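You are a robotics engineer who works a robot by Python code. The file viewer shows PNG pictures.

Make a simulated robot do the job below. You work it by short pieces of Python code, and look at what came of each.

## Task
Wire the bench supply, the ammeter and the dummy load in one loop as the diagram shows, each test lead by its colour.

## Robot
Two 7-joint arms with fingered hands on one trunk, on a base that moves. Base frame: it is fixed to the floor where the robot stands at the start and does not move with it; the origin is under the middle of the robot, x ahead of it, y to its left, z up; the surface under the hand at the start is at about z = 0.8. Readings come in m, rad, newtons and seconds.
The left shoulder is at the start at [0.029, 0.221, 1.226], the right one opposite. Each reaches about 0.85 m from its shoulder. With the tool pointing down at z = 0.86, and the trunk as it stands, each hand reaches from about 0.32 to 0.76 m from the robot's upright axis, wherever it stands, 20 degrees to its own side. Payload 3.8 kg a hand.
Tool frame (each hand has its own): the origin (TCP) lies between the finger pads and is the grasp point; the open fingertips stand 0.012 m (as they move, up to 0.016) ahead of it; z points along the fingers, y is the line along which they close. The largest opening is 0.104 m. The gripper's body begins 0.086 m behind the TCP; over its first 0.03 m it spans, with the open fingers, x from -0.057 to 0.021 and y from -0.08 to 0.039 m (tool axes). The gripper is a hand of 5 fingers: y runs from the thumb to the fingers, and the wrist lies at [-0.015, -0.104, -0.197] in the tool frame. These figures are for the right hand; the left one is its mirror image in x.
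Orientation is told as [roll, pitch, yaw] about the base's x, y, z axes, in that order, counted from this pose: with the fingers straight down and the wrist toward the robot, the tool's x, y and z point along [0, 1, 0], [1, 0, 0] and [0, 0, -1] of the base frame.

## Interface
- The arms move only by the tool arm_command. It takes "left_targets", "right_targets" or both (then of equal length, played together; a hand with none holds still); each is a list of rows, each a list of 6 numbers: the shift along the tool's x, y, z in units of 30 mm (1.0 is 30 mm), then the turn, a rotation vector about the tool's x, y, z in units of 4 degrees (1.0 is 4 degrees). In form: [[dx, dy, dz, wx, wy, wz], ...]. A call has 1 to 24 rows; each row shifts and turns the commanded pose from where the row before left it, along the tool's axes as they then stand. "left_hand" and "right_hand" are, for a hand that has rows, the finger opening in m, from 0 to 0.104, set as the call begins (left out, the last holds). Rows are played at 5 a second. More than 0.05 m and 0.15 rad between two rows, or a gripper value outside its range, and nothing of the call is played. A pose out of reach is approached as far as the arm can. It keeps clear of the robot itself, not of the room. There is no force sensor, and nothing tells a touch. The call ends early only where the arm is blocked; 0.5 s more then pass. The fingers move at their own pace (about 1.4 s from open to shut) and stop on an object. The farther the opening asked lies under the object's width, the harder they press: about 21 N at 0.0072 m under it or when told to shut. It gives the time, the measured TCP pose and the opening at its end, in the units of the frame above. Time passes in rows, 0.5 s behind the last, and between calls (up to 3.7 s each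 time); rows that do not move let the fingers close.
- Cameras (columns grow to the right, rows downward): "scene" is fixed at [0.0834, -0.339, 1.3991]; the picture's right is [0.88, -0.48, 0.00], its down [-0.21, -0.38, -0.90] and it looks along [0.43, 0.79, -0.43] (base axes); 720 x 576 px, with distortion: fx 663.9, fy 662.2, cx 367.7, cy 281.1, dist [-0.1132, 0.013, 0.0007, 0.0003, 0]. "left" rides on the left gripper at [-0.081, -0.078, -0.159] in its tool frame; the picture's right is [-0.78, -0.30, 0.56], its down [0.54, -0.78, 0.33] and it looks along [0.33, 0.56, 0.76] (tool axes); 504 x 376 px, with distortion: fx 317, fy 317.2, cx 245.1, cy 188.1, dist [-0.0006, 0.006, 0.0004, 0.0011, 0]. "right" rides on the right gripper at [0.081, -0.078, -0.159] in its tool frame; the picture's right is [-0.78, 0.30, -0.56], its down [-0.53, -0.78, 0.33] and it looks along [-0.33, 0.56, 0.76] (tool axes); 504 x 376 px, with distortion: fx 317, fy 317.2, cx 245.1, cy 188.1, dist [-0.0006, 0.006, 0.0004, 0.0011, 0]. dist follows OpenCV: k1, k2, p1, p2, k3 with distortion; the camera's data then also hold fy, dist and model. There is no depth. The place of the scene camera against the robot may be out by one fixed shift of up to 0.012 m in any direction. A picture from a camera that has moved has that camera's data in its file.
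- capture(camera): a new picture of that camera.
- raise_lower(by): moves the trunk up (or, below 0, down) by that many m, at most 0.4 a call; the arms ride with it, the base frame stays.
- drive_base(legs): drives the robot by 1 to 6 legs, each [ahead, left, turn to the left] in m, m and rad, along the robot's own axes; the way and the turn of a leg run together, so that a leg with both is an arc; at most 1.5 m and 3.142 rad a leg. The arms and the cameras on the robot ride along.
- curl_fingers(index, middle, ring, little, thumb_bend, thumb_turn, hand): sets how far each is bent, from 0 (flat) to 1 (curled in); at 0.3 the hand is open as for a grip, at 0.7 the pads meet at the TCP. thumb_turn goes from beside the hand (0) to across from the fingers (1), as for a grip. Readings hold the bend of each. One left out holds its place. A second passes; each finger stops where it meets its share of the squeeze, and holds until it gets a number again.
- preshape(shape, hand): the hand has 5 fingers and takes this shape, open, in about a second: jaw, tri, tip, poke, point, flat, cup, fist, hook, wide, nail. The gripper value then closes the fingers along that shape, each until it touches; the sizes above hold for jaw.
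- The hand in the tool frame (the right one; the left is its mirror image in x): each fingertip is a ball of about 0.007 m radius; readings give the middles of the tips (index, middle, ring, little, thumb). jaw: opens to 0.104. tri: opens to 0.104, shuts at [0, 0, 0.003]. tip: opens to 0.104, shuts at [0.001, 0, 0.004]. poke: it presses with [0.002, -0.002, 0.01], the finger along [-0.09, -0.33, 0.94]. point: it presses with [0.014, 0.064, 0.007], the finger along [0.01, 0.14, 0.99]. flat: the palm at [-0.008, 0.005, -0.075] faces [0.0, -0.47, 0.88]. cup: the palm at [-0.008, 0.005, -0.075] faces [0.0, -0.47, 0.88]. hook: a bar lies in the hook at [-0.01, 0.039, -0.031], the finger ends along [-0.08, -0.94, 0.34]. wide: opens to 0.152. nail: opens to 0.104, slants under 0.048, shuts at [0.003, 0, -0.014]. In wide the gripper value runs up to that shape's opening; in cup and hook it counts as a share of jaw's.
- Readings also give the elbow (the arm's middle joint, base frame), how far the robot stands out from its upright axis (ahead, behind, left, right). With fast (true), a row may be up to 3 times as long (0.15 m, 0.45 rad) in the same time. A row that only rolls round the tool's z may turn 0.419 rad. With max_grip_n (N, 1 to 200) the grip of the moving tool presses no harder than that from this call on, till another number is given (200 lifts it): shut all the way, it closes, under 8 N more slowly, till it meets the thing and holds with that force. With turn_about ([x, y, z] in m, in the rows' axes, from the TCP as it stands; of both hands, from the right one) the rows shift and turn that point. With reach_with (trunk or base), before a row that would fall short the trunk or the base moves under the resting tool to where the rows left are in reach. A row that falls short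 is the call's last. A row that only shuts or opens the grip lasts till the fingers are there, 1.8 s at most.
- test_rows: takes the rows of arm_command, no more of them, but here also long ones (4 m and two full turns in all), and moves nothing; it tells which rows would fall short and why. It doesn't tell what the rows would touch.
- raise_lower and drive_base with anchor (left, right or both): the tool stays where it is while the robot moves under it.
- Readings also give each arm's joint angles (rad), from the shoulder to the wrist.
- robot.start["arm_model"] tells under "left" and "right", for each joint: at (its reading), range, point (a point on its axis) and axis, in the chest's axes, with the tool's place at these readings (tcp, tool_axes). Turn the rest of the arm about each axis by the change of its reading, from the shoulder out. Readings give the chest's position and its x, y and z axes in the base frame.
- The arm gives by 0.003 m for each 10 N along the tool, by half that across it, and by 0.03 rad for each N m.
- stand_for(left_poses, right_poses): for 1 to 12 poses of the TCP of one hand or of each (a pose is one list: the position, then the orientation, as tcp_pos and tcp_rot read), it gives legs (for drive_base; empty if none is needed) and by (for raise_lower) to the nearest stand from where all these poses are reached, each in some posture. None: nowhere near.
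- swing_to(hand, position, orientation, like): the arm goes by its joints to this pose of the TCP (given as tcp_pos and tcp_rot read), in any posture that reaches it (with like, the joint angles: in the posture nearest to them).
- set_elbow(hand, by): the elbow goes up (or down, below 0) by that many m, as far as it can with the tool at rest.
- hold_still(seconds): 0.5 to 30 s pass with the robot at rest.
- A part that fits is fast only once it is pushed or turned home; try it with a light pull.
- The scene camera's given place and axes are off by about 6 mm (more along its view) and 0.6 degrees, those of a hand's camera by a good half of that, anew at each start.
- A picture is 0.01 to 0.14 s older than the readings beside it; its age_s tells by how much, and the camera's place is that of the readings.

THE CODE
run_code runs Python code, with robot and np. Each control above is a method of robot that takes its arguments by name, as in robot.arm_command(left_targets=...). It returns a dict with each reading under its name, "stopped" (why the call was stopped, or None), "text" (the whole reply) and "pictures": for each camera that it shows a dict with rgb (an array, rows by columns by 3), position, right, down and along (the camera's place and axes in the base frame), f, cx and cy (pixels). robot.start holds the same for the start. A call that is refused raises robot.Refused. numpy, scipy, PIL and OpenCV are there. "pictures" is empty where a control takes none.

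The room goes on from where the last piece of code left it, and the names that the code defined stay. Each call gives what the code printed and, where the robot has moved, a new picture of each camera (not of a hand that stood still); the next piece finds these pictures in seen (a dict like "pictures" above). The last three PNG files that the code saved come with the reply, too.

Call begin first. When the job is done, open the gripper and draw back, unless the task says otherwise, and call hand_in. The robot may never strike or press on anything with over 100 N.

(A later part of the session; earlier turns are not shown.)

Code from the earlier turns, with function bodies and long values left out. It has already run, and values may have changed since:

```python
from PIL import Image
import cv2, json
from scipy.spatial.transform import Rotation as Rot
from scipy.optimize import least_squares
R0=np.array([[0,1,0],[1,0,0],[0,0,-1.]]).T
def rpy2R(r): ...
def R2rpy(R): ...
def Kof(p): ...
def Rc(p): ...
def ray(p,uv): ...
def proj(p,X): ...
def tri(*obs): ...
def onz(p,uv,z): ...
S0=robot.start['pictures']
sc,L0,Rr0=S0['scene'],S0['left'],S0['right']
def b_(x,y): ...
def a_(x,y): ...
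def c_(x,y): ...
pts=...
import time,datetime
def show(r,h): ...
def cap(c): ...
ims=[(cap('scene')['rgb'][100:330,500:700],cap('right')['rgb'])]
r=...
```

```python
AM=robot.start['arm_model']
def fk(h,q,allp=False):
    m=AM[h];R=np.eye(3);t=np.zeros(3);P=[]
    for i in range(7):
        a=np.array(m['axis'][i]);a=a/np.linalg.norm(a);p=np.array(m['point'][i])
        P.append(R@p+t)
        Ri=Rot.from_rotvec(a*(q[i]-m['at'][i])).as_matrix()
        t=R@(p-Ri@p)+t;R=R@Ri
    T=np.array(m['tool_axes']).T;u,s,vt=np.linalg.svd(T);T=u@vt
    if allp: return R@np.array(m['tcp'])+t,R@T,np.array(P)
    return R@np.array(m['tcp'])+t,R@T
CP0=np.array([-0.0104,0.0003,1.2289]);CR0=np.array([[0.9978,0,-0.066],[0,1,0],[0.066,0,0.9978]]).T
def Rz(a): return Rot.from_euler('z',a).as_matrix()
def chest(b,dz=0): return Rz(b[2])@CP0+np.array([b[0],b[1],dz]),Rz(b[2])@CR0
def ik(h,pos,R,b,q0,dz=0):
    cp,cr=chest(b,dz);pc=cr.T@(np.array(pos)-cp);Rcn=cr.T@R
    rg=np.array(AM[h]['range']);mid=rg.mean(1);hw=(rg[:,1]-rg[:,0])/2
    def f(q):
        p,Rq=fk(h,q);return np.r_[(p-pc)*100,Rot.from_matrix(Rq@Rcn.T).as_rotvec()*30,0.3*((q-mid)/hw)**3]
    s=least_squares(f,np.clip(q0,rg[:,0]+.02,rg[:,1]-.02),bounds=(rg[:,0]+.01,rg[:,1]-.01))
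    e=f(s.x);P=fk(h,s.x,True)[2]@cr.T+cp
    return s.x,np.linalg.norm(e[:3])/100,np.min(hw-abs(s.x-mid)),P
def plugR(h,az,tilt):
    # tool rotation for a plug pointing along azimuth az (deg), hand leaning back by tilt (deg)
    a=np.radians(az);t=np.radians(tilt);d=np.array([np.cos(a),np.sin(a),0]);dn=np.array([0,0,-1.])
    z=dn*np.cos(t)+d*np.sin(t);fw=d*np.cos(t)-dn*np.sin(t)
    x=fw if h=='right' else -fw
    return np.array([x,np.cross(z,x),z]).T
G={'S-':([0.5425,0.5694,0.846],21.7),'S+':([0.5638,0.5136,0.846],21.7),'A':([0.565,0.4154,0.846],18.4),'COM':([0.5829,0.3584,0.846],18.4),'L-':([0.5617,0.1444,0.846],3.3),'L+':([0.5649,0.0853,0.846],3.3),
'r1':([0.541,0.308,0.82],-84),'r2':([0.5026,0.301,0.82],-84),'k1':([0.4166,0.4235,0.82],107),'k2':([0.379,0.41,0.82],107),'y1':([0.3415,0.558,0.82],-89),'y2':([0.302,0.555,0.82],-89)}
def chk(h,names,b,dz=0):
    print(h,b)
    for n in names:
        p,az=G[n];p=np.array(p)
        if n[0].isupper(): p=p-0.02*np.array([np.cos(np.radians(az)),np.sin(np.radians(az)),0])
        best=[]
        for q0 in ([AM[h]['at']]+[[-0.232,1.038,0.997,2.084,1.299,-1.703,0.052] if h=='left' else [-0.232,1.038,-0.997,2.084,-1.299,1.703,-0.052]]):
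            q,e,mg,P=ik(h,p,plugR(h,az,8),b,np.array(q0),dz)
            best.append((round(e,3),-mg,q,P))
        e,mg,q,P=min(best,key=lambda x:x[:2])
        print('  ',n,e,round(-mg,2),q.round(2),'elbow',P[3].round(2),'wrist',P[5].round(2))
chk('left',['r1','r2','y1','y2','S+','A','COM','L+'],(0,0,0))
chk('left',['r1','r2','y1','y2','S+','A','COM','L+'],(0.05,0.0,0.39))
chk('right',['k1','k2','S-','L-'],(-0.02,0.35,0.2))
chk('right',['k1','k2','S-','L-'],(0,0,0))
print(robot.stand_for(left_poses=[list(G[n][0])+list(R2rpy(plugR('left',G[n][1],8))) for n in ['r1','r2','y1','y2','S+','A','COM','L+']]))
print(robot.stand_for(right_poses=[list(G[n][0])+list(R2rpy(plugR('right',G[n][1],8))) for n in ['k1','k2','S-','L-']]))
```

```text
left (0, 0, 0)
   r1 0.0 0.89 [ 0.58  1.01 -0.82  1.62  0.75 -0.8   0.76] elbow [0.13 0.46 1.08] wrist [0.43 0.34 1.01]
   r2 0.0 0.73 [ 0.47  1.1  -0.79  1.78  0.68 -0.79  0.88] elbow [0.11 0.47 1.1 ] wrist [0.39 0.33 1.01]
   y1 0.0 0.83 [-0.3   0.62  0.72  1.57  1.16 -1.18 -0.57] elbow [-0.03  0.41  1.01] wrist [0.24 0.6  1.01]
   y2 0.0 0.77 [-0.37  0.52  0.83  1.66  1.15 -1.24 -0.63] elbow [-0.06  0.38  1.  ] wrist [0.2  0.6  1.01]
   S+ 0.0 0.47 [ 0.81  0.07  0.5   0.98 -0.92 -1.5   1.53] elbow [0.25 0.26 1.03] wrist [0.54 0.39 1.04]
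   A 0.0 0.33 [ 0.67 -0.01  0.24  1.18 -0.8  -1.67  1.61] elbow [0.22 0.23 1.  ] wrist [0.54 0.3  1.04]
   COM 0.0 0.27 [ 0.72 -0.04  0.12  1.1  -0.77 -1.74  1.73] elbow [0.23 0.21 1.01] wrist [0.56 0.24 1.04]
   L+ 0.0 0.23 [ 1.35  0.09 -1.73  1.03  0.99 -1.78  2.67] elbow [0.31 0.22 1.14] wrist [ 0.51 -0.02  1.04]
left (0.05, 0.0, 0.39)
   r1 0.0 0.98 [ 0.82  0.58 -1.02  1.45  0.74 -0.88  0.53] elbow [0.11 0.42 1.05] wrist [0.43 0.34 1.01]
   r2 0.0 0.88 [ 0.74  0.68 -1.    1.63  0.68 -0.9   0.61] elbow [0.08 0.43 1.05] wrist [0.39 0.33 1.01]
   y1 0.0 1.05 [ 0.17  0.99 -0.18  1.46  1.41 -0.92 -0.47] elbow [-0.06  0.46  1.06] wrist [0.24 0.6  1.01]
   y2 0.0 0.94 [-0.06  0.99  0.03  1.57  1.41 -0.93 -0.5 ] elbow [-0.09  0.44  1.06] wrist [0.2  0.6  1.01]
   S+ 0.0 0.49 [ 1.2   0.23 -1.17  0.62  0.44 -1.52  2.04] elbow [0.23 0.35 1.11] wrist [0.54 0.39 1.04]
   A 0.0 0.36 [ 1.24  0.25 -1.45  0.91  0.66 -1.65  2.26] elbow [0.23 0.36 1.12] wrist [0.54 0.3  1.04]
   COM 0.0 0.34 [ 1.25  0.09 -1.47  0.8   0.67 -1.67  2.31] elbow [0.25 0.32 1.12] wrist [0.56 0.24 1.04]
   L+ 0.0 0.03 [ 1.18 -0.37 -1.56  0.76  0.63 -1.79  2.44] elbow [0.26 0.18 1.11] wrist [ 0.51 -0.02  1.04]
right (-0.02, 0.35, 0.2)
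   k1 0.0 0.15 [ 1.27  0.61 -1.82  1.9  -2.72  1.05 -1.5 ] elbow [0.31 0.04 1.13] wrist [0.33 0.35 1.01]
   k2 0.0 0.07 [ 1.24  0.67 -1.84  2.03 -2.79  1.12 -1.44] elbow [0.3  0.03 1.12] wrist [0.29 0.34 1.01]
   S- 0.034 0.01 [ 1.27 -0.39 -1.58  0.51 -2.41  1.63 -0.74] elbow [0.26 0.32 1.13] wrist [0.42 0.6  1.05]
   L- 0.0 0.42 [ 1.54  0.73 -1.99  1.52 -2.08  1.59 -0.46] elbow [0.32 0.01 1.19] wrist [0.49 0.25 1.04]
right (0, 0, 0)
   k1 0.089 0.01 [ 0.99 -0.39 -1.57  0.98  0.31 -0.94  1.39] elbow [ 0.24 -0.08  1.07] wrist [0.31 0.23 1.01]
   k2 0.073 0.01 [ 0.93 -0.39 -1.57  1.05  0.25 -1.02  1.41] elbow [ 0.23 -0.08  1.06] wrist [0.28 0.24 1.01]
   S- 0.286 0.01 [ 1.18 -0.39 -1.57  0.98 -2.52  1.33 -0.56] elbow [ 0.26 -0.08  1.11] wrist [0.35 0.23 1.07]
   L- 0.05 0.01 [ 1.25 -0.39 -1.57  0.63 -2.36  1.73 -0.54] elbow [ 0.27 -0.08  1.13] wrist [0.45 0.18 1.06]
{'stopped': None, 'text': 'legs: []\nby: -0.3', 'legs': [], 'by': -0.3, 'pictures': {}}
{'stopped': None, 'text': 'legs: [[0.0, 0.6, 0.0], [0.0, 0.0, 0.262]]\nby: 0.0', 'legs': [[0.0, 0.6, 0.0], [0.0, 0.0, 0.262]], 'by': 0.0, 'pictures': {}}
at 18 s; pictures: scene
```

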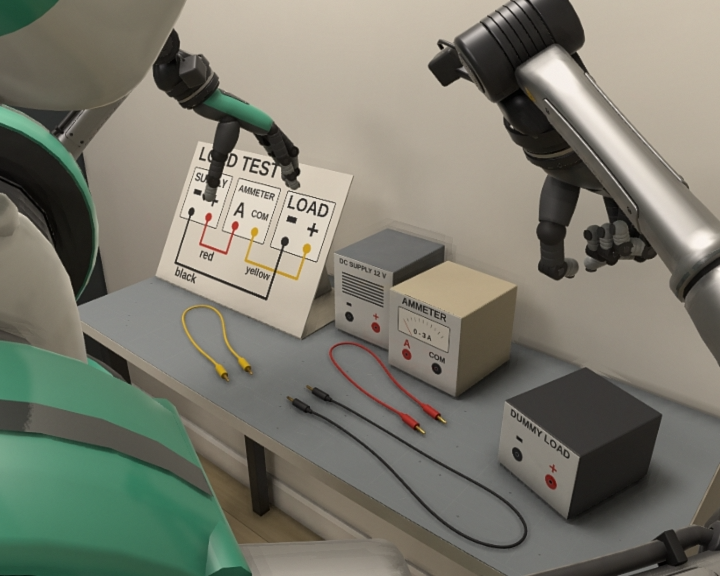

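```python
st=r
def upd(r):
    global st
    if 'left_tcp_pos' in r: st=r
    if r.get('stopped'): print('STOPPED:',r['stopped'])
    return r
def pose(h): return np.array(st[h+'_tcp_pos']),rpy2R(st[h+'_tcp_rot'])
def rows_for(p0,Ra,p1,Rb,step=0.025,rstep=0.1,n=None,ease=True):
    rv=Rot.from_matrix(Ra.T@Rb).as_rotvec()
    if n is None: n=max(1,int(np.ceil(max(np.linalg.norm(p1-p0)/step,np.linalg.norm(rv)/rstep))))
    rows=[]
    for i in range(n):
        Ri=Ra@Rot.from_rotvec(rv*i/n).as_matrix()
        rows.append(list(Ri.T@(p1-p0)/n/0.03)+list(rv/n/np.radians(4)))
    return [[float(x) for x in r_] for r_ in rows]
def play(h,rows,w=None,**kw):
    for i in range(0,len(rows),24):
        a={h+'_targets':rows[i:i+24]}
        if w is not None: a[h+'_hand']=w
        r=upd(robot.arm_command(**a,**kw))
        if r.get('stopped'): break
    return r
def move(h,p=None,R=None,step=0.025,rstep=0.1,w=None,quiet=False,**kw):
    p0,Ra=pose(h)
    p=p0 if p is None else np.array(p,float);R=Ra if R is None else R
    r=play(h,rows_for(p0,Ra,p,R,step,rstep),w,**kw)
    p1,Rb=pose(h);e=np.linalg.norm(p1-p);ea=np.linalg.norm(Rot.from_matrix(Rb.T@R).as_rotvec())
    if not quiet or e>0.003 or ea>0.02: print(h,'at',p1,np.degrees(R2rpy(Rb)).round(1),'err %.4f %.3f'%(e,ea),'w',st[h+'_width'],'q',st[h+'_joint angles'])
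    return r
def rel(h,d,step=0.01,w=None,**kw):
    p0,Ra=pose(h);r=play(h,rows_for(p0,Ra,p0+np.array(d,float),Ra,step),w,**kw)
    print(h,'moved',pose(h)[0]-p0,'asked',np.array(d),'w',st[h+'_width']);return r
def test(h,p,R):
    p0,Ra=pose(h);rows=rows_for(p0,Ra,np.array(p,float),R,n=20)
    return robot.test_rows(**{h+'_targets':rows})['text']
def deg(r,p,y): return rpy2R(np.radians([r,p,y]))
V=[]
def snap(c):
    r=robot.capture(camera=c);upd(r);p=dict(r['pictures'][c]);p['cam']=c
    if c!='scene': p['tcp'],p['R']=pose(c)
    p['id']=len(V);V.append(p);return p
def sheet(ps,name,cols=2,s=1.5):
    ims=[cv2.resize(p['rgb'] if isinstance(p,dict) else p,None,fx=s,fy=s,interpolation=cv2.INTER_CUBIC) for p in ps]
    H=max(i.shape[0] for i in ims);W=max(i.shape[1] for i in ims);rows=(len(ims)+cols-1)//cols
    out=np.zeros((rows*H,cols*W,3),np.uint8)
    for k,i in enumerate(ims): out[k//cols*H:k//cols*H+i.shape[0],k%cols*W:k%cols*W+i.shape[1]]=i
    Image.fromarray(out).save(name)
upd(robot.preshape(shape='tri',hand='left'));upd(robot.preshape(shape='tri',hand='right'))
play('right',[[0]*6]*2,0.03);play('left',[[0]*6]*2,0.03)
print(robot.capture(camera='left').keys())
ps=[]
move('left',[0.30,0.50,1.13],deg(0,0,70));ps.append(snap('left'))
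move('left',[0.40,0.50,0.95],deg(0,0,0));ps.append(snap('left'))
move('left',[0.42,0.45,0.90],deg(0,0,0));ps.append(snap('left'))
move('left',[0.42,0.45,0.90],deg(0,0,45));ps.append(snap('left'))
sheet(ps,'a.png')
```

```text
dict_keys(['stopped', 'text', 'taken', 'pictures'])
left at [0.3    0.4992 1.1308] [-0.3 -0.1 70.2] err 0.0011 0.007 w 0.0296 q [-0.749, 1.204, 1.295, 2.318, 0.962, -2.016, 1.332]
left at [0.3979 0.499  0.9498] [-0.1  0.2 -0.2] err 0.0023 0.006 w 0.0296 q [-0.799, 1.15, 0.84, 1.923, 1.278, -0.956, 0.031]
left at [0.4207 0.4509 0.9004] [0.3 0.2 0. ] err 0.0012 0.006 w 0.0296 q [-0.761, 1.295, 0.56, 1.941, 1.096, -0.759, 0.312]
left at [0.4202 0.4511 0.9001] [-0.4 -0.2 44.9] err 0.0011 0.008 w 0.0296 q [-0.62, 1.541, 0.3, 2.059, 0.672, -1.14, 1.559]
at 33 s; pictures: scene, right, left, a.png
```

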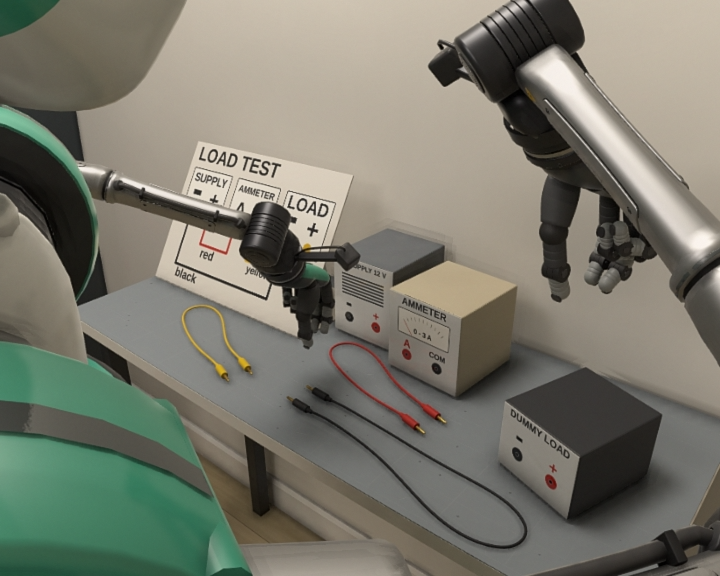

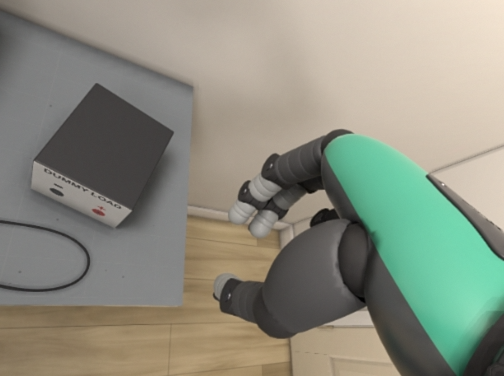

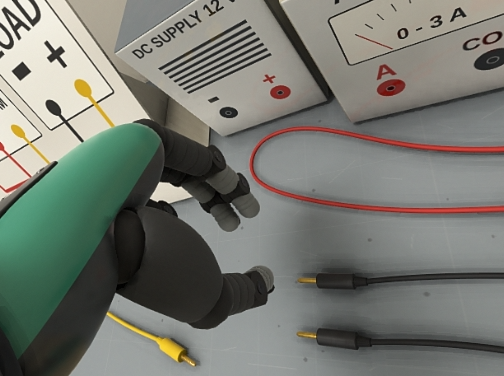

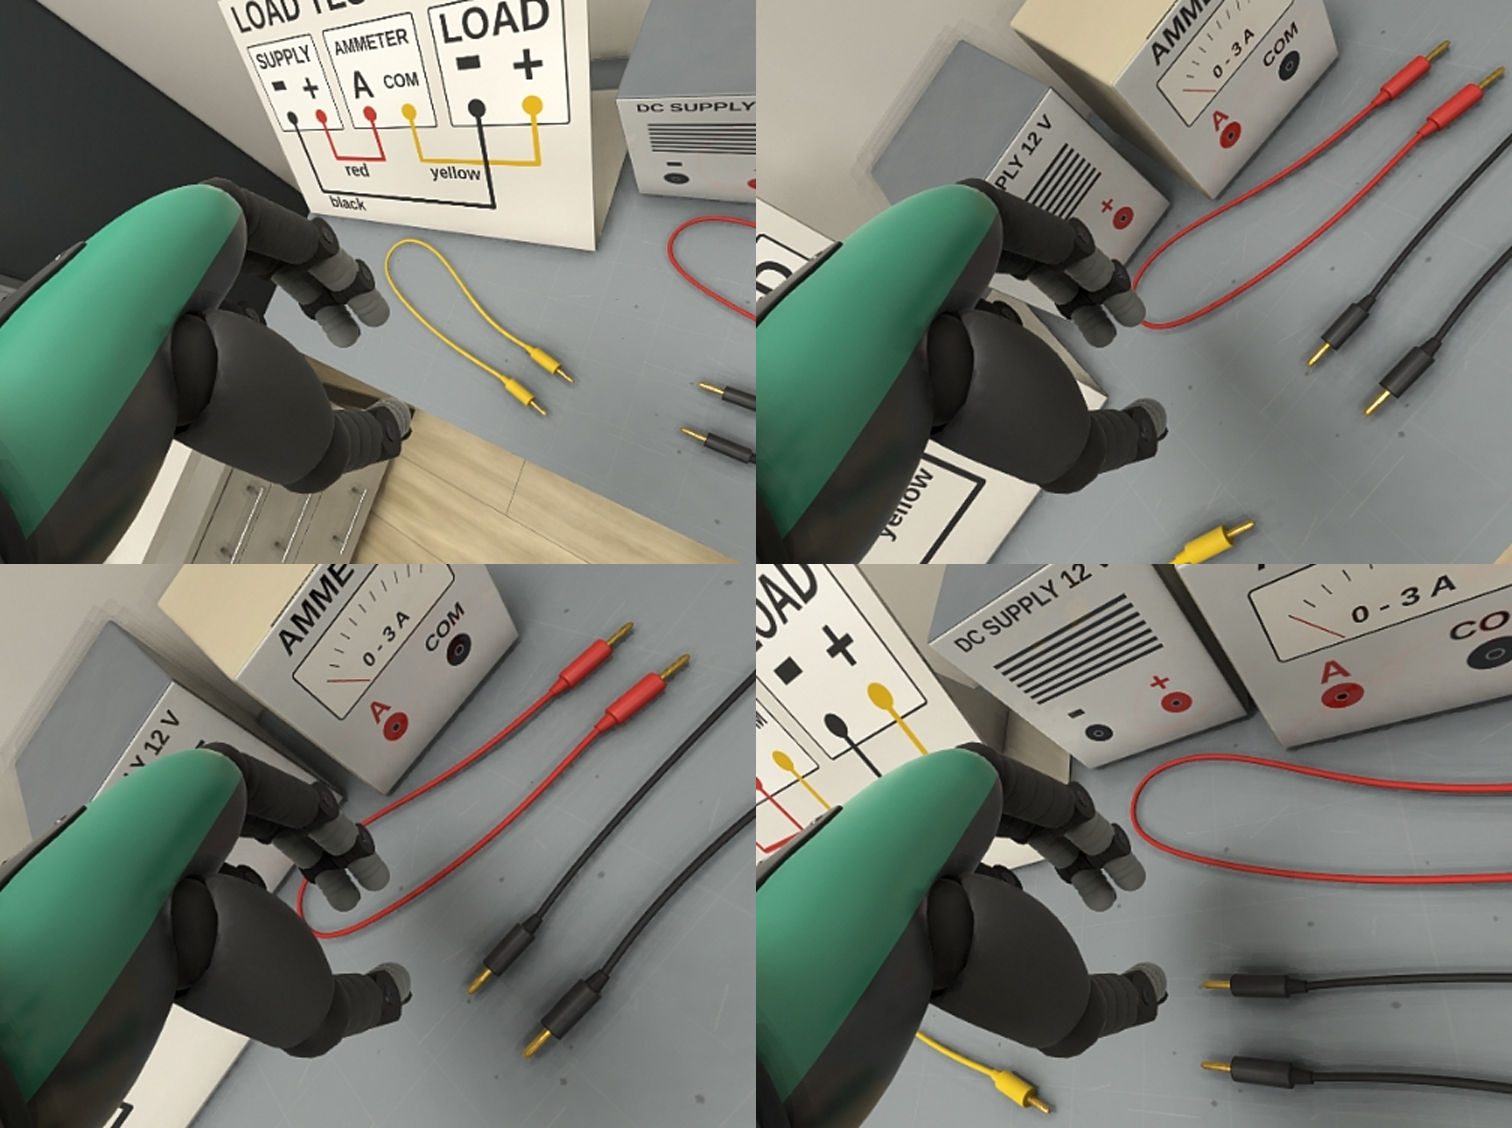

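```python
print(robot.capture(camera='left')['text'])
ps=[]
for p,o in [([0.42,0.50,0.91],(0,0,80)),([0.43,0.50,0.93],(0,-25,20)),([0.45,0.44,0.90],(20,-25,30)),([0.46,0.36,0.90],(0,-15,50)),([0.47,0.28,0.90],(0,-20,20)),([0.45,0.24,0.90],(0,-10,45)),([0.45,0.34,0.96],(-20,-10,0)),([0.40,0.42,1.0],(10,-20,40))]:
    move('left',p,deg(*o));robot.hold_still(seconds=0.5);ps.append(snap('left'))
sheet(ps[:4],'a.png');sheet(ps[4:],'b.png')
```

```text
taken
left at [0.4217 0.5003 0.9099] [ 0.   0.1 80.3] err 0.0017 0.005 w 0.0296 q [-0.775, 1.868, 0.374, 1.862, 0.997, -1.314, 2.103]
left at [0.4286 0.4995 0.9305] [  0.5 -24.9  19.5] err 0.0016 0.009 w 0.0296 q [-0.885, 1.038, 0.651, 2.105, 0.223, -0.604, 1.059]
left at [0.4501 0.4384 0.9009] [ 19.7 -25.   30.3] err 0.0018 0.006 w 0.0296 q [-0.054, 0.997, -0.272, 2.08, -0.246, -1.401, 1.182]
left at [0.4598 0.3609 0.8981] [  0.1 -14.9  49.9] err 0.0021 0.002 w 0.0296 q [0.103, 0.73, -0.284, 2.096, -0.161, -1.614, 1.292]
left at [0.4697 0.2795 0.9004] [  0.3 -19.9  19.9] err 0.0007 0.005 w 0.0296 q [0.019, 0.857, -0.372, 2.218, -0.117, -1.239, 1.148]
left at [0.4505 0.2387 0.9008] [-0.1 -9.9 44.9] err 0.0016 0.002 w 0.0296 q [0.237, 0.506, -0.508, 2.128, -0.272, -1.798, 1.241]
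left at [0.4484 0.3422 0.958 ] [-19.8 -10.1  -0.3] err 0.0034 0.007 w 0.0296 q [-0.377, 1.014, 0.4, 2.079, 1.213, -0.841, 0.278]
left at [0.4006 0.4197 1.0019] [  9.7 -19.9  40.5] err 0.0020 0.008 w 0.0296 q [-0.23, 1.112, 0.14, 2.41, 0.124, -1.672, 1.203]
at 52 s; pictures: scene, left, a.png, b.png
```

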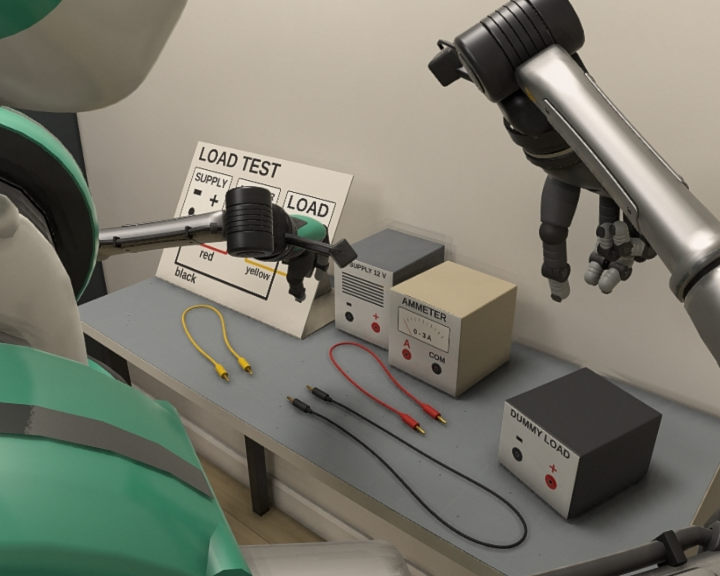

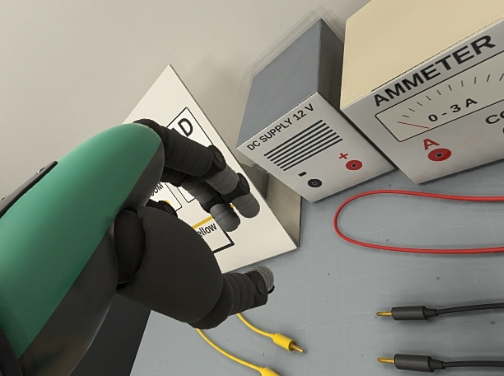

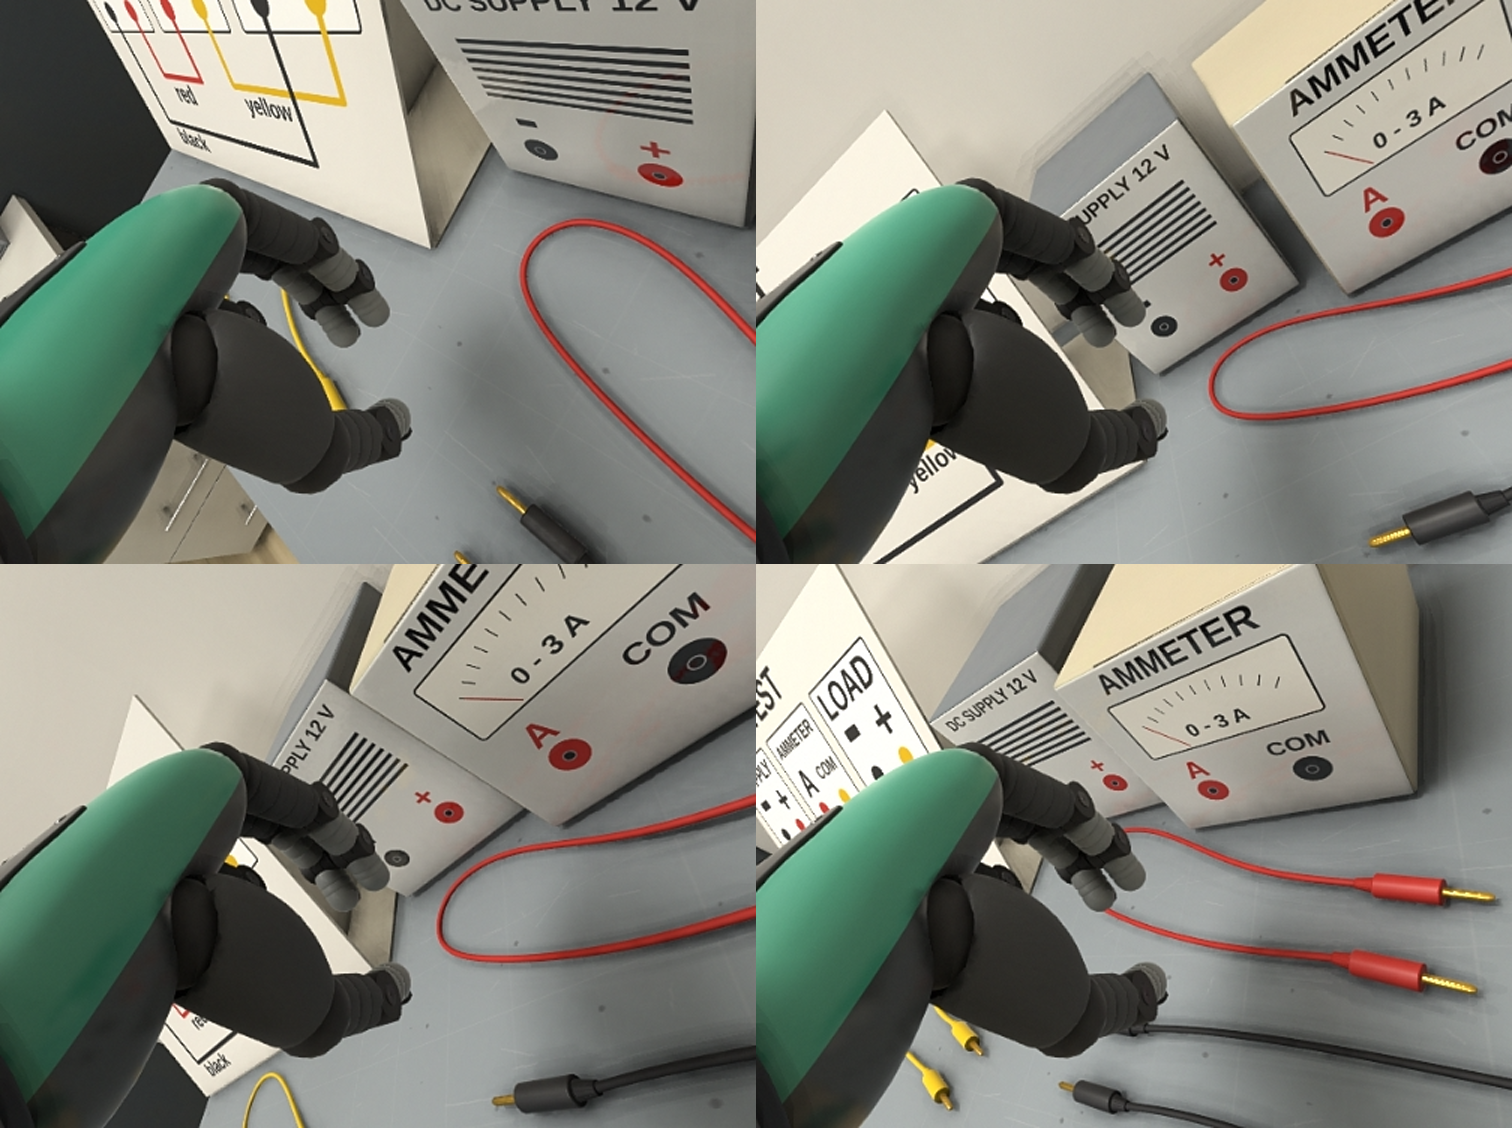

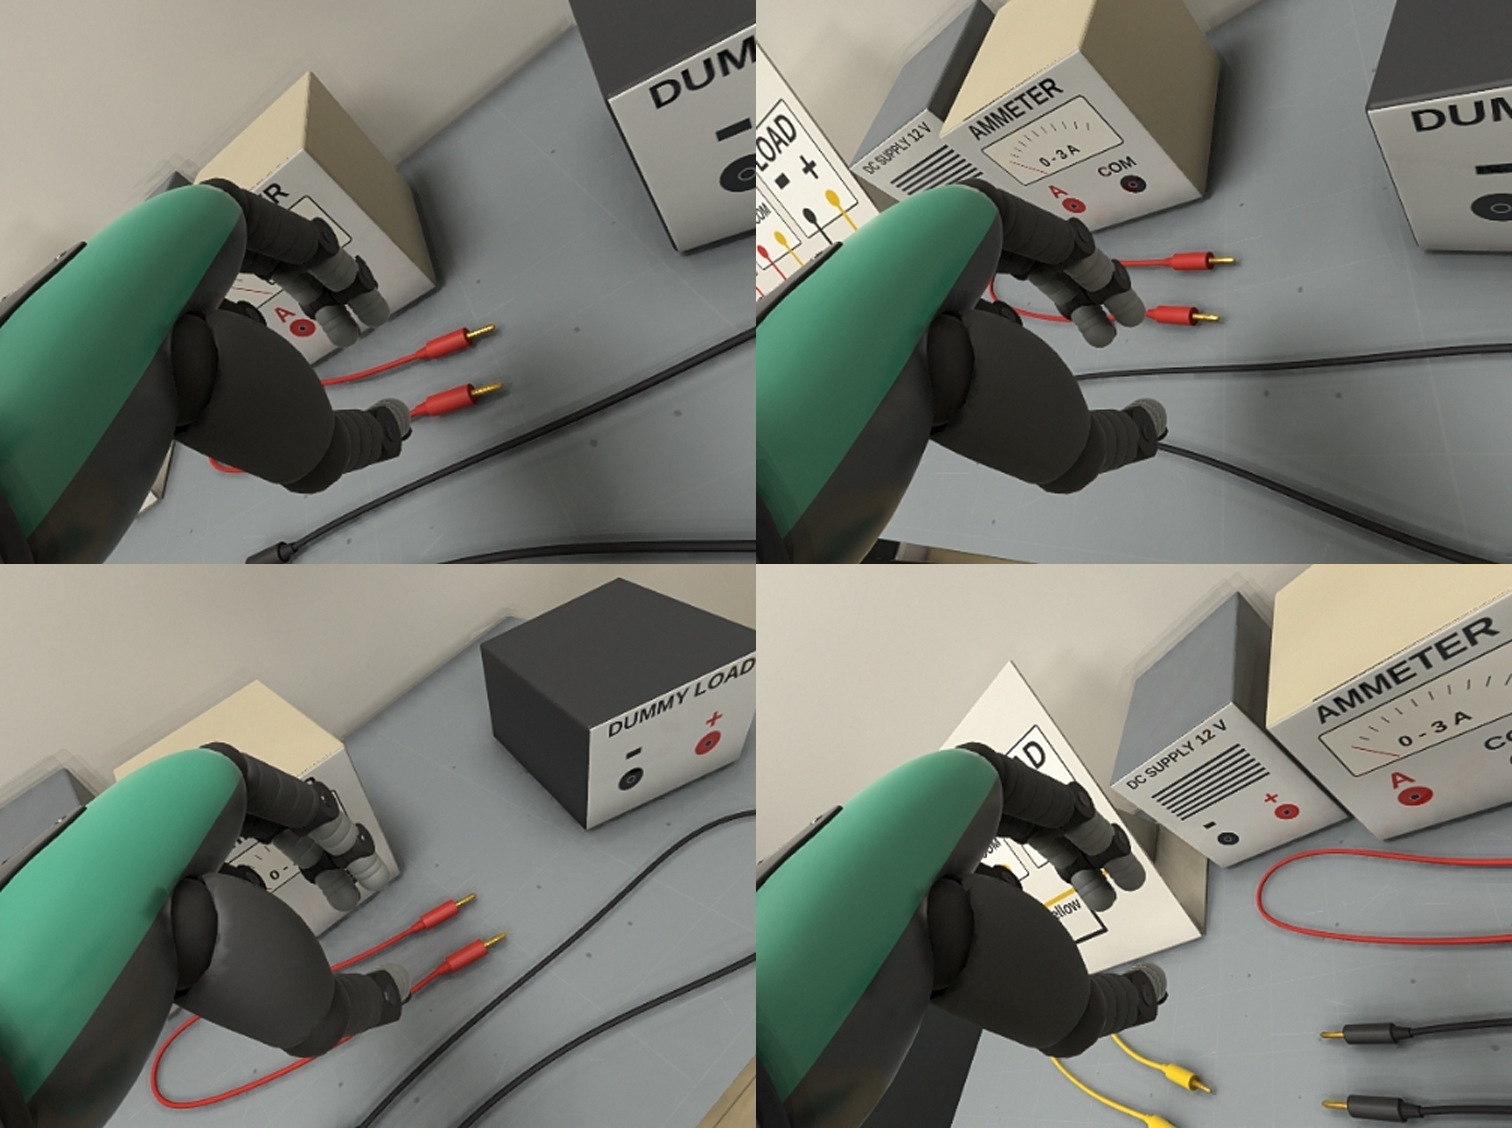

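```python
from scipy.ndimage import map_coordinates
for c in ['scene','left','right']:
    p=dict(S0[c]);p['cam']=c;p['id']=len(V);V.append(p)
CAL={c:np.zeros(6) for c in ['scene','left','right']}
def cor(p,cal=None):
    x=(cal or CAL)[p['cam']];R=Rc(p);q=dict(p)
    q['position']=np.array(p['position'])+R@x[:3];R2=R@Rot.from_rotvec(x[3:]).as_matrix()
    q['right'],q['down'],q['along']=R2.T;return q
def dirv(az): return np.array([np.cos(np.radians(az)),np.sin(np.radians(az)),0])
def patch(p,X,e1,e2,half=0.02,res=0.0002,ch=None):
    n=int(round(half/res));g=np.arange(-n,n+1)*res;A,B=np.meshgrid(g,g)
    uv=proj(p,X+A.reshape(-1,1)*e1+B.reshape(-1,1)*e2).astype(np.float32)
    return cv2.remap(p['rgb'],uv[:,0].reshape(A.shape),uv[:,1].reshape(A.shape),cv2.INTER_CUBIC)
def find_sock(p,X,az,r0=0.009):
    q=cor(p);e1=dirv(az-90);e2=np.array([0,0,-1.]);X=np.array(X,float)
    v=X-q['position']
    if v@dirv(az)/np.linalg.norm(v)<0.25 or v@q['along']<0.05: return None
    uv=proj(q,X);H,W=p['rgb'].shape[:2]
    if not(8<uv[0]<W-8 and 8<uv[1]<H-8): return None
    res=0.0002;im=patch(q,X,e1,e2,0.022,res)[:,:,1].astype(np.float32);n=im.shape[0]//2
    yy,xx=np.mgrid[-60:61,-60:61];rr=np.hypot(xx,yy)*res;T=(rr>r0).astype(np.float32)
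    m=cv2.matchTemplate(im,T,cv2.TM_CCOEFF_NORMED);_,sc_,_,loc=cv2.minMaxLoc(m)
    if sc_<0.7: return None
    c=np.array(loc,float)+60
    for it in range(2):
        pts=[];rs=np.arange(0.0055,0.0125,0.0001)/res
        for a in np.arange(0,2*np.pi,np.pi/24):
            pr=map_coordinates(im,[c[1]+rs*np.sin(a),c[0]+rs*np.cos(a)],order=1)
            lo,hi=pr[:12].mean(),pr[-10:].mean()
            if hi-lo<25: continue
            k=np.clip((hi-pr)/(hi-lo),0,1).sum();rad=rs[0]+(k-0.5)*(rs[1]-rs[0]);pts.append(c+rad*np.array([np.cos(a),np.sin(a)]))
        if len(pts)<40: return None
        pts=np.array(pts);s=least_squares(lambda z:np.hypot(*(pts-z[:2]).T)-z[2],[*c,45],loss='soft_l1',f_scale=1);c=s.x[:2]
    Y=X+(c[0]-n)*res*e1+(c[1]-n)*res*e2
    return proj(q,Y),s.x[2]*res,sc_,np.std(s.fun)*res
SK={k:[np.array(G[k][0]),G[k][1]] for k in ['S-','S+','A','COM','L-','L+']}
OBS={}
def detect(ps):
    for p in ps:
        for k,(X,az) in SK.items():
            f=find_sock(p,X,az)
            if f is not None and f[3]<0.0006: OBS[(p['id'],k)]=f[0];print(p['id'],p['cam'],k,f[0].round(1),'r %.4f sc %.2f sd %.5f'%f[1:])
detect(V)
```

```text
0 left S- [450.5 118.6] r 0.0096 sc 0.91 sd 0.00023
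1 left S+ [244.3 145. ] r 0.0096 sc 0.93 sd 0.00010
1 left A [315.9  89.7] r 0.0095 sc 0.93 sd 0.00008
1 left COM [355.1  43.5] r 0.0096 sc 0.92 sd 0.00010
2 left A [263.4 108. ] r 0.0095 sc 0.92 sd 0.00007
2 left COM [305.5  56.7] r 0.0095 sc 0.92 sd 0.00009
3 left S- [228.2 112.2] r 0.0096 sc 0.92 sd 0.00009
3 left S+ [279.9  92. ] r 0.0095 sc 0.93 sd 0.00009
3 left A [390.4  87.5] r 0.0094 sc 0.93 sd 0.00009
4 left S- [360.2  99.6] r 0.0098 sc 0.89 sd 0.00017
4 left S+ [439.3 116.4] r 0.0096 sc 0.90 sd 0.00012
5 left S- [271.7 217.3] r 0.0097 sc 0.89 sd 0.00010
5 left S+ [318.1 186.2] r 0.0096 sc 0.91 sd 0.00007
5 left A [419.9 147.9] r 0.0096 sc 0.91 sd 0.00006
6 left S- [264.2 195.8] r 0.0098 sc 0.85 sd 0.00017
6 left S+ [298.8 165.4] r 0.0096 sc 0.91 sd 0.00007
6 left A [379.5 126.9] r 0.0095 sc 0.91 sd 0.00007
6 left COM [463.9  64.9] r 0.0096 sc 0.88 sd 0.00005
7 left S+ [238.9 145.4] r 0.0096 sc 0.92 sd 0.00015
7 left A [304.3 150.3] r 0.0095 sc 0.93 sd 0.00009
7 left COM [370.6 136. ] r 0.0096 sc 0.91 sd 0.00008
8 left A [201.3 218.2] r 0.0095 sc 0.90 sd 0.00014
9 left A [211.5 136.7] r 0.0095 sc 0.93 sd 0.00016
9 left COM [251.  122.3] r 0.0094 sc 0.93 sd 0.00014
10 left L- [420.1 143. ] r 0.0095 sc 0.93 sd 0.00008
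10 left L+ [471.4 118.9] r 0.0095 sc 0.94 sd 0.00009
11 left S- [314.3 182.8] r 0.0096 sc 0.91 sd 0.00022
11 left S+ [353.5 164.7] r 0.0096 sc 0.93 sd 0.00015
11 left A [438.9 154.4] r 0.0095 sc 0.92 sd 0.00011
12 scene S- [348.8 316.2] r 0.0093 sc 0.93 sd 0.00015
12 scene S+ [375.4 327. ] r 0.0093 sc 0.93 sd 0.00019
12 scene A [406.2 353.9] r 0.0093 sc 0.94 sd 0.00013
12 scene COM [436.1 368.2] r 0.0093 sc 0.94 sd 0.00013
12 scene L- [516.8 453.9] r 0.0093 sc 0.94 sd 0.00014
12 scene L+ [550.3 481.5] r 0.0093 sc 0.94 sd 0.00015
13 left S- [265.6 205.4] r 0.0096 sc 0.91 sd 0.00013
13 left S+ [287.4 177.6] r 0.0095 sc 0.92 sd 0.00011
13 left A [337.7 143. ] r 0.0095 sc 0.92 sd 0.00013
13 left COM [364.1 113.3] r 0.0096 sc 0.91 sd 0.00014
14 right L- [ 56.3 191.8] r 0.0093 sc 0.91 sd 0.00019
14 right L+ [ 98.  211.9] r 0.0092 sc 0.90 sd 0.00016
at 52 s; pictures: none, as the robot has not moved
```

```python
def bundle(verbose=True):
    global CAL
    keys=sorted({k for _,k in OBS});ids=sorted({i for i,_ in OBS});cams=['scene','left','right']
    X0=np.array([SK[k][0] if k in SK else PT[k] for k in keys])
    hid=[i for i in ids if V[i]['cam']!='scene']
    def unpack(x):
        cal={c:x[6*i:6*i+6] for i,c in enumerate(cams)};X=x[18:18+3*len(keys)].reshape(-1,3);E=x[18+3*len(keys):].reshape(-1,6);return cal,X,E
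    def f(x):
        cal,X,E=unpack(x);res=[]
        for i in ids:
            p=V[i];c=dict(cal)
            if i in hid: c[p['cam']]=c[p['cam']]+E[hid.index(i)]
            q=cor(p,c);ks=[k for k in keys if (i,k) in OBS]
            uv=np.atleast_2d(proj(q,X[[keys.index(k) for k in ks]]))
            res+=list(((uv-np.array([OBS[i,k] for k in ks]))/0.2).ravel())
        for c in cams: res+=list(cal[c][:3]/(0.007 if c=='scene' else 0.003))+list(cal[c][3:]/(0.01 if c=='scene' else 0.006))
        res+=list((E/np.array([.0002]*3+[.0007]*3)).ravel())
        return np.array(res)
    s=least_squares(f,np.r_[np.concatenate([CAL[c] for c in cams]),X0.ravel(),np.zeros(6*len(hid))],x_scale=0.001,loss='soft_l1',f_scale=2)
    CAL,X,E=unpack(s.x);sd=np.sqrt(np.diag(np.linalg.inv(s.jac.T@s.jac)));cs,Xs,_=unpack(sd)
    for k,x,d in zip(keys,X,Xs):
        if k in SK: SK[k][0]=x
        else: PT[k]=x
        if verbose: print(k,x,d)
    for c in cams: print(c,CAL[c],cs[c])
    print('rms px',np.sqrt(np.mean(s.fun[:2*len(OBS)]**2))*0.2,'pose noise',E.std(0))
    for a,b in [('S-','S+'),('A','COM'),('L-','L+')]:
        d=SK[b][0]-SK[a][0];print(a,b,'dist %.4f az %.2f'%(np.linalg.norm(d),np.degrees(np.arctan2(d[1],d[0]))+90))
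PT={}
bundle()
U=np.array([0.925,0.379,0]);Vv=np.array([-0.379,0.925,0])
def uv2(u,v): return (U*u+Vv*v)[:2]
for u,v,hd in [(0.05,0.45,22),(0.1,0.45,22),(0.1,0.5,10),(0.1,0.5,0),(0.08,0.55,0),(0.08,0.5,-15)]:
    chk('right',['k1','k2','S-','L-'],tuple(np.r_[uv2(u,v),np.radians(hd)].round(3)))
```

```text
A [0.5646 0.4173 0.8403] [0.0003 0.0004 0.0006]
COM [0.5837 0.3602 0.8403] [0.0004 0.0004 0.0006]
L+ [0.5687 0.0836 0.8405] [0.0008 0.0008 0.0009]
L- [0.5654 0.1438 0.8405] [0.0007 0.0007 0.0009]
S+ [0.5624 0.5157 0.8406] [0.0004 0.0004 0.0007]
S- [0.5393 0.5712 0.8406] [0.0004 0.0004 0.0007]
scene [ 0.0063 -0.0005 -0.0061 -0.0042 -0.0092 -0.0092] [0.0052 0.0054 0.0044 0.0046 0.0044 0.0054]
left [ 0.0028  0.0037  0.0029  0.0001 -0.0017 -0.0044] [0.0007 0.0005 0.0005 0.0012 0.0014 0.0011]
right [ 0.0014 -0.0011  0.0009  0.0019  0.0034  0.001 ] [0.0023 0.0022 0.0024 0.0045 0.0045 0.0047]
rms px 0.07549985146467203 pose noise [0.0001 0.0001 0.0001 0.0006 0.0007 0.0002]
S- S+ dist 0.0601 az 22.59
A COM dist 0.0602 az 18.58
L- L+ dist 0.0603 az 3.15
right (np.float64(-0.124), np.float64(0.435), np.float64(0.384))
   k1 0.0 0.25 [ 0.98  1.06 -1.43  1.86 -2.61  0.84 -1.84] elbow [0.2  0.07 1.13] wrist [0.33 0.35 1.01]
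   k2 0.0 0.16 [ 0.82  1.13 -1.31  2.   -2.7   0.89 -1.8 ] elbow [0.18 0.05 1.12] wrist [0.29 0.34 1.01]
   S- 0.011 0.16 [ 1.35 -0.22 -1.81  0.2  -2.09  1.45 -0.95] elbow [0.2  0.42 1.14] wrist [0.43 0.63 1.04]
   L- 0.0 0.56 [ 1.4   1.   -1.79  1.23 -2.16  1.44 -0.78] elbow [0.24 0.09 1.18] wrist [0.49 0.25 1.04]
right (np.float64(-0.078), np.float64(0.454), np.float64(0.384))
   k1 0.0 0.14 [ 0.77  1.15 -1.27  2.04 -2.72  0.89 -1.8 ] elbow [0.22 0.06 1.12] wrist [0.33 0.35 1.01]
   k2 0.0 0.05 [ 0.53  1.21 -1.09  2.16 -2.81  0.93 -1.78] elbow [0.2  0.04 1.12] wrist [0.29 0.34 1.01]
   S- 0.0 0.43 [ 1.45  0.05 -1.93  0.8  -1.99  1.58 -0.66] elbow [0.29 0.38 1.16] wrist [0.45 0.64 1.04]
   L- 0.0 0.52 [ 1.35  1.17 -1.74  1.48 -2.23  1.49 -0.7 ] elbow [0.25 0.07 1.18] wrist [0.49 0.25 1.04]
right (np.float64(-0.097), np.float64(0.5), np.float64(0.175))
   k1 0.0 0.32 [ 1.04  0.99 -1.49  1.85 -2.54  0.77 -2.01] elbow [0.16 0.09 1.12] wrist [0.33 0.35 1.01]
   k2 0.0 0.24 [ 0.87  1.08 -1.36  1.99 -2.62  0.81 -2.  ] elbow [0.13 0.07 1.12] wrist [0.29 0.34 1.01]
   S- 0.001 0.11 [ 1.34 -0.29 -1.84  0.3  -2.13  1.45 -0.97] elbow [0.2  0.44 1.14] wrist [0.45 0.64 1.04]
   L- 0.0 0.63 [ 1.43  0.82 -1.83  1.12 -2.17  1.37 -0.89] elbow [0.21 0.13 1.17] wrist [0.49 0.25 1.04]
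right (np.float64(-0.097), np.float64(0.5), np.float64(0.0))
   k1 0.0 0.82 [ 0.73  0.65 -1.04  1.69  0.6  -0.94  0.7 ] elbow [0.1  0.12 1.04] wrist [0.33 0.35 1.01]
   k2 0.0 0.67 [ 0.64  0.76 -1.02  1.85  0.56 -0.95  0.75] elbow [0.07 0.1  1.04] wrist [0.29 0.34 1.01]
   S- 0.024 0.01 [ 1.29 -0.39 -1.59  0.36 -2.45  1.44 -1.  ] elbow [0.17 0.42 1.14] wrist [0.42 0.62 1.05]
   L- 0.0 0.69 [ 1.43  0.47 -1.86  0.82 -2.12  1.32 -1.01] elbow [0.2  0.17 1.16] wrist [0.49 0.25 1.04]
right (np.float64(-0.134), np.float64(0.539), np.float64(0.0))
   k1 0.0 0.96 [ 0.76  0.66 -0.99  1.55  0.74 -0.88  0.53] elbow [0.07 0.16 1.05] wrist [0.33 0.35 1.01]
   k2 0.0 0.79 [ 0.68  0.77 -0.97  1.72  0.7  -0.88  0.6 ] elbow [0.04 0.13 1.05] wrist [0.29 0.34 1.01]
   S- 0.03 0.01 [ 1.31 -0.39 -1.67  0.21 -2.34  1.32 -1.1 ] elbow [0.14 0.46 1.14] wrist [0.41 0.62 1.05]
   L- 0.006 0.17 [ 1.35  0.22 -1.79  0.2  -2.06  1.14 -1.34] elbow [0.17 0.28 1.14] wrist [0.49 0.25 1.04]
right (np.float64(-0.115), np.float64(0.493), np.float64(-0.262))
   k1 0.0 0.69 [ 1.37  0.29 -1.85  1.33 -2.15  0.59 -2.27] elbow [0.11 0.15 1.14] wrist [0.33 0.35 1.01]
   k2 0.0 0.79 [ 0.86  0.39 -1.19  1.53  0.66 -0.92  0.55] elbow [0.03 0.14 1.04] wrist [0.29 0.34 1.01]
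   S- 0.08 0.01 [ 1.24 -0.39 -1.57  0.66 -2.56  1.39 -1.  ] elbow [0.12 0.34 1.13] wrist [0.36 0.56 1.06]
   L- 0.03 0.16 [ 1.36 -0.1  -1.79  0.19 -2.14  1.15 -1.28] elbow [0.14 0.26 1.14] wrist [0.45 0.24 1.05]
at 52 s; pictures: none, as the robot has not moved
```

```python
C=lambda i:cor(V[i])
def s15(x,y): return ((x%756+0.5)/1.5-0.5,(y%564+0.5)/1.5-0.5)
def uvz(X): return np.array([X@U,X@Vv,X[2]])
for n,o in {'signTR':[(11,s15(1010,661)),(12,(353,175)),(5,s15(888,110)),(6,s15(135,695))],'signBR':[(11,s15(1203,937)),(4,s15(431,248)),(0,s15(594,250)),(12,a_(607,877))],
 'signBL':[(4,s15(174,150)),(12,a_(20,622))],'suTL':[(11,s15(1110,786)),(3,s15(929,642)),(0,s15(617,97))],'suTR':[(11,s15(1228,702)),(5,s15(1177,120)),(7,s15(1043,655))],'suBR':[(5,s15(1299,284)),(3,s15(1249,713)),(1,s15(1169,203))],'suBL':[(5,s15(1160,374)),(11,s15(1226,867)),(3,s15(1093,768))],
 'amTL':[(11,s15(1265,727)),(7,s15(1054,686)),(5,s15(1232,124))],'amBL':[(5,s15(1351,292)),(7,s15(1196,828)),(6,s15(560,825))],'amTR':[(8,s15(303,150)),(9,s15(1077,53)),(12,b_(577,295))],
 'ldTL':[(10,s15(590,730)),(8,s15(607,98)),(9,s15(1367,108))],'ldBL':[(10,s15(587,829)),(8,s15(681,252)),(9,s15(1418,245))]}.items():
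    X,e=tri(*[(C(i),uv) for i,uv in o]);print(n,X,uvz(X),e.max().round(4));PT['_'+n]=X
def crop(p,c,half=40,s=6,marks=None,grid=True):
    x0,y0=int(round(c[0]))-half,int(round(c[1]))-half
    M=np.array([[s,0,-x0*s+(s-1)/2],[0,s,-y0*s+(s-1)/2]],float)
    im=cv2.warpAffine(p['rgb'],M,(2*half*s,2*half*s),flags=cv2.INTER_CUBIC)
    im=np.ascontiguousarray(im)
    if grid:
        for x in range((x0//10+1)*10,x0+2*half,10):
            X=int((x-x0)*s+(s-1)/2);cv2.line(im,(X,0),(X,6),(255,255,0),1);cv2.putText(im,str(x),(X-12,18),0,0.38,(255,255,0),1)
        for y in range((y0//10+1)*10,y0+2*half,10):
            Y=int((y-y0)*s+(s-1)/2);cv2.line(im,(0,Y),(6,Y),(255,255,0),1);cv2.putText(im,str(y),(8,Y+4),0,0.38,(255,255,0),1)
    for m in (marks if marks is not None else []):
        cv2.circle(im,(int(round((m[0]-x0)*s+(s-1)/2)),int(round((m[1]-y0)*s+(s-1)/2))),1,(0,255,255),-1)
    return im
sheet([crop(V[3],(335,281),45,8),crop(V[3],(335,338),45,8),crop(V[7],(445,217),55,6),crop(V[7],(435,274),55,6)],'a.png',s=1)
```

```text
signTR [0.5935 0.6594 1.0656] [0.7989 0.385  1.0656] 0.0009
signBR [0.4569 0.5984 0.8024] [0.6494 0.3803 0.8024] 0.0017
signBL [0.2806 0.9783 0.8052] [0.6303 0.7986 0.8052] 0.0017
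suTL [0.5294 0.6038 0.9519] [0.7185 0.3579 0.9519] 0.0007
suTR [0.5778 0.4875 0.951 ] [0.7192 0.2319 0.951 ] 0.0025
suBR [0.581  0.4879 0.8001] [0.7224 0.2311 0.8001] 0.0009
suBL [0.5305 0.6029 0.8017] [0.7192 0.3567 0.8017] 0.0005
amTL [0.5532 0.4539 0.9438] [0.6838 0.2102 0.9438] 0.0004
amBL [0.5547 0.4522 0.8047] [0.6844 0.2081 0.8047] 0.0007
amTR [0.5986 0.3271 0.941 ] [0.6777 0.0757 0.941 ] 0.0016
ldTL [0.5646 0.1773 0.9031] [ 0.5895 -0.0499  0.9031] 0.0008
ldBL [0.5646 0.1772 0.8063] [ 0.5894 -0.0501  0.8063] 0.0018
at 52 s; pictures: a.png
```

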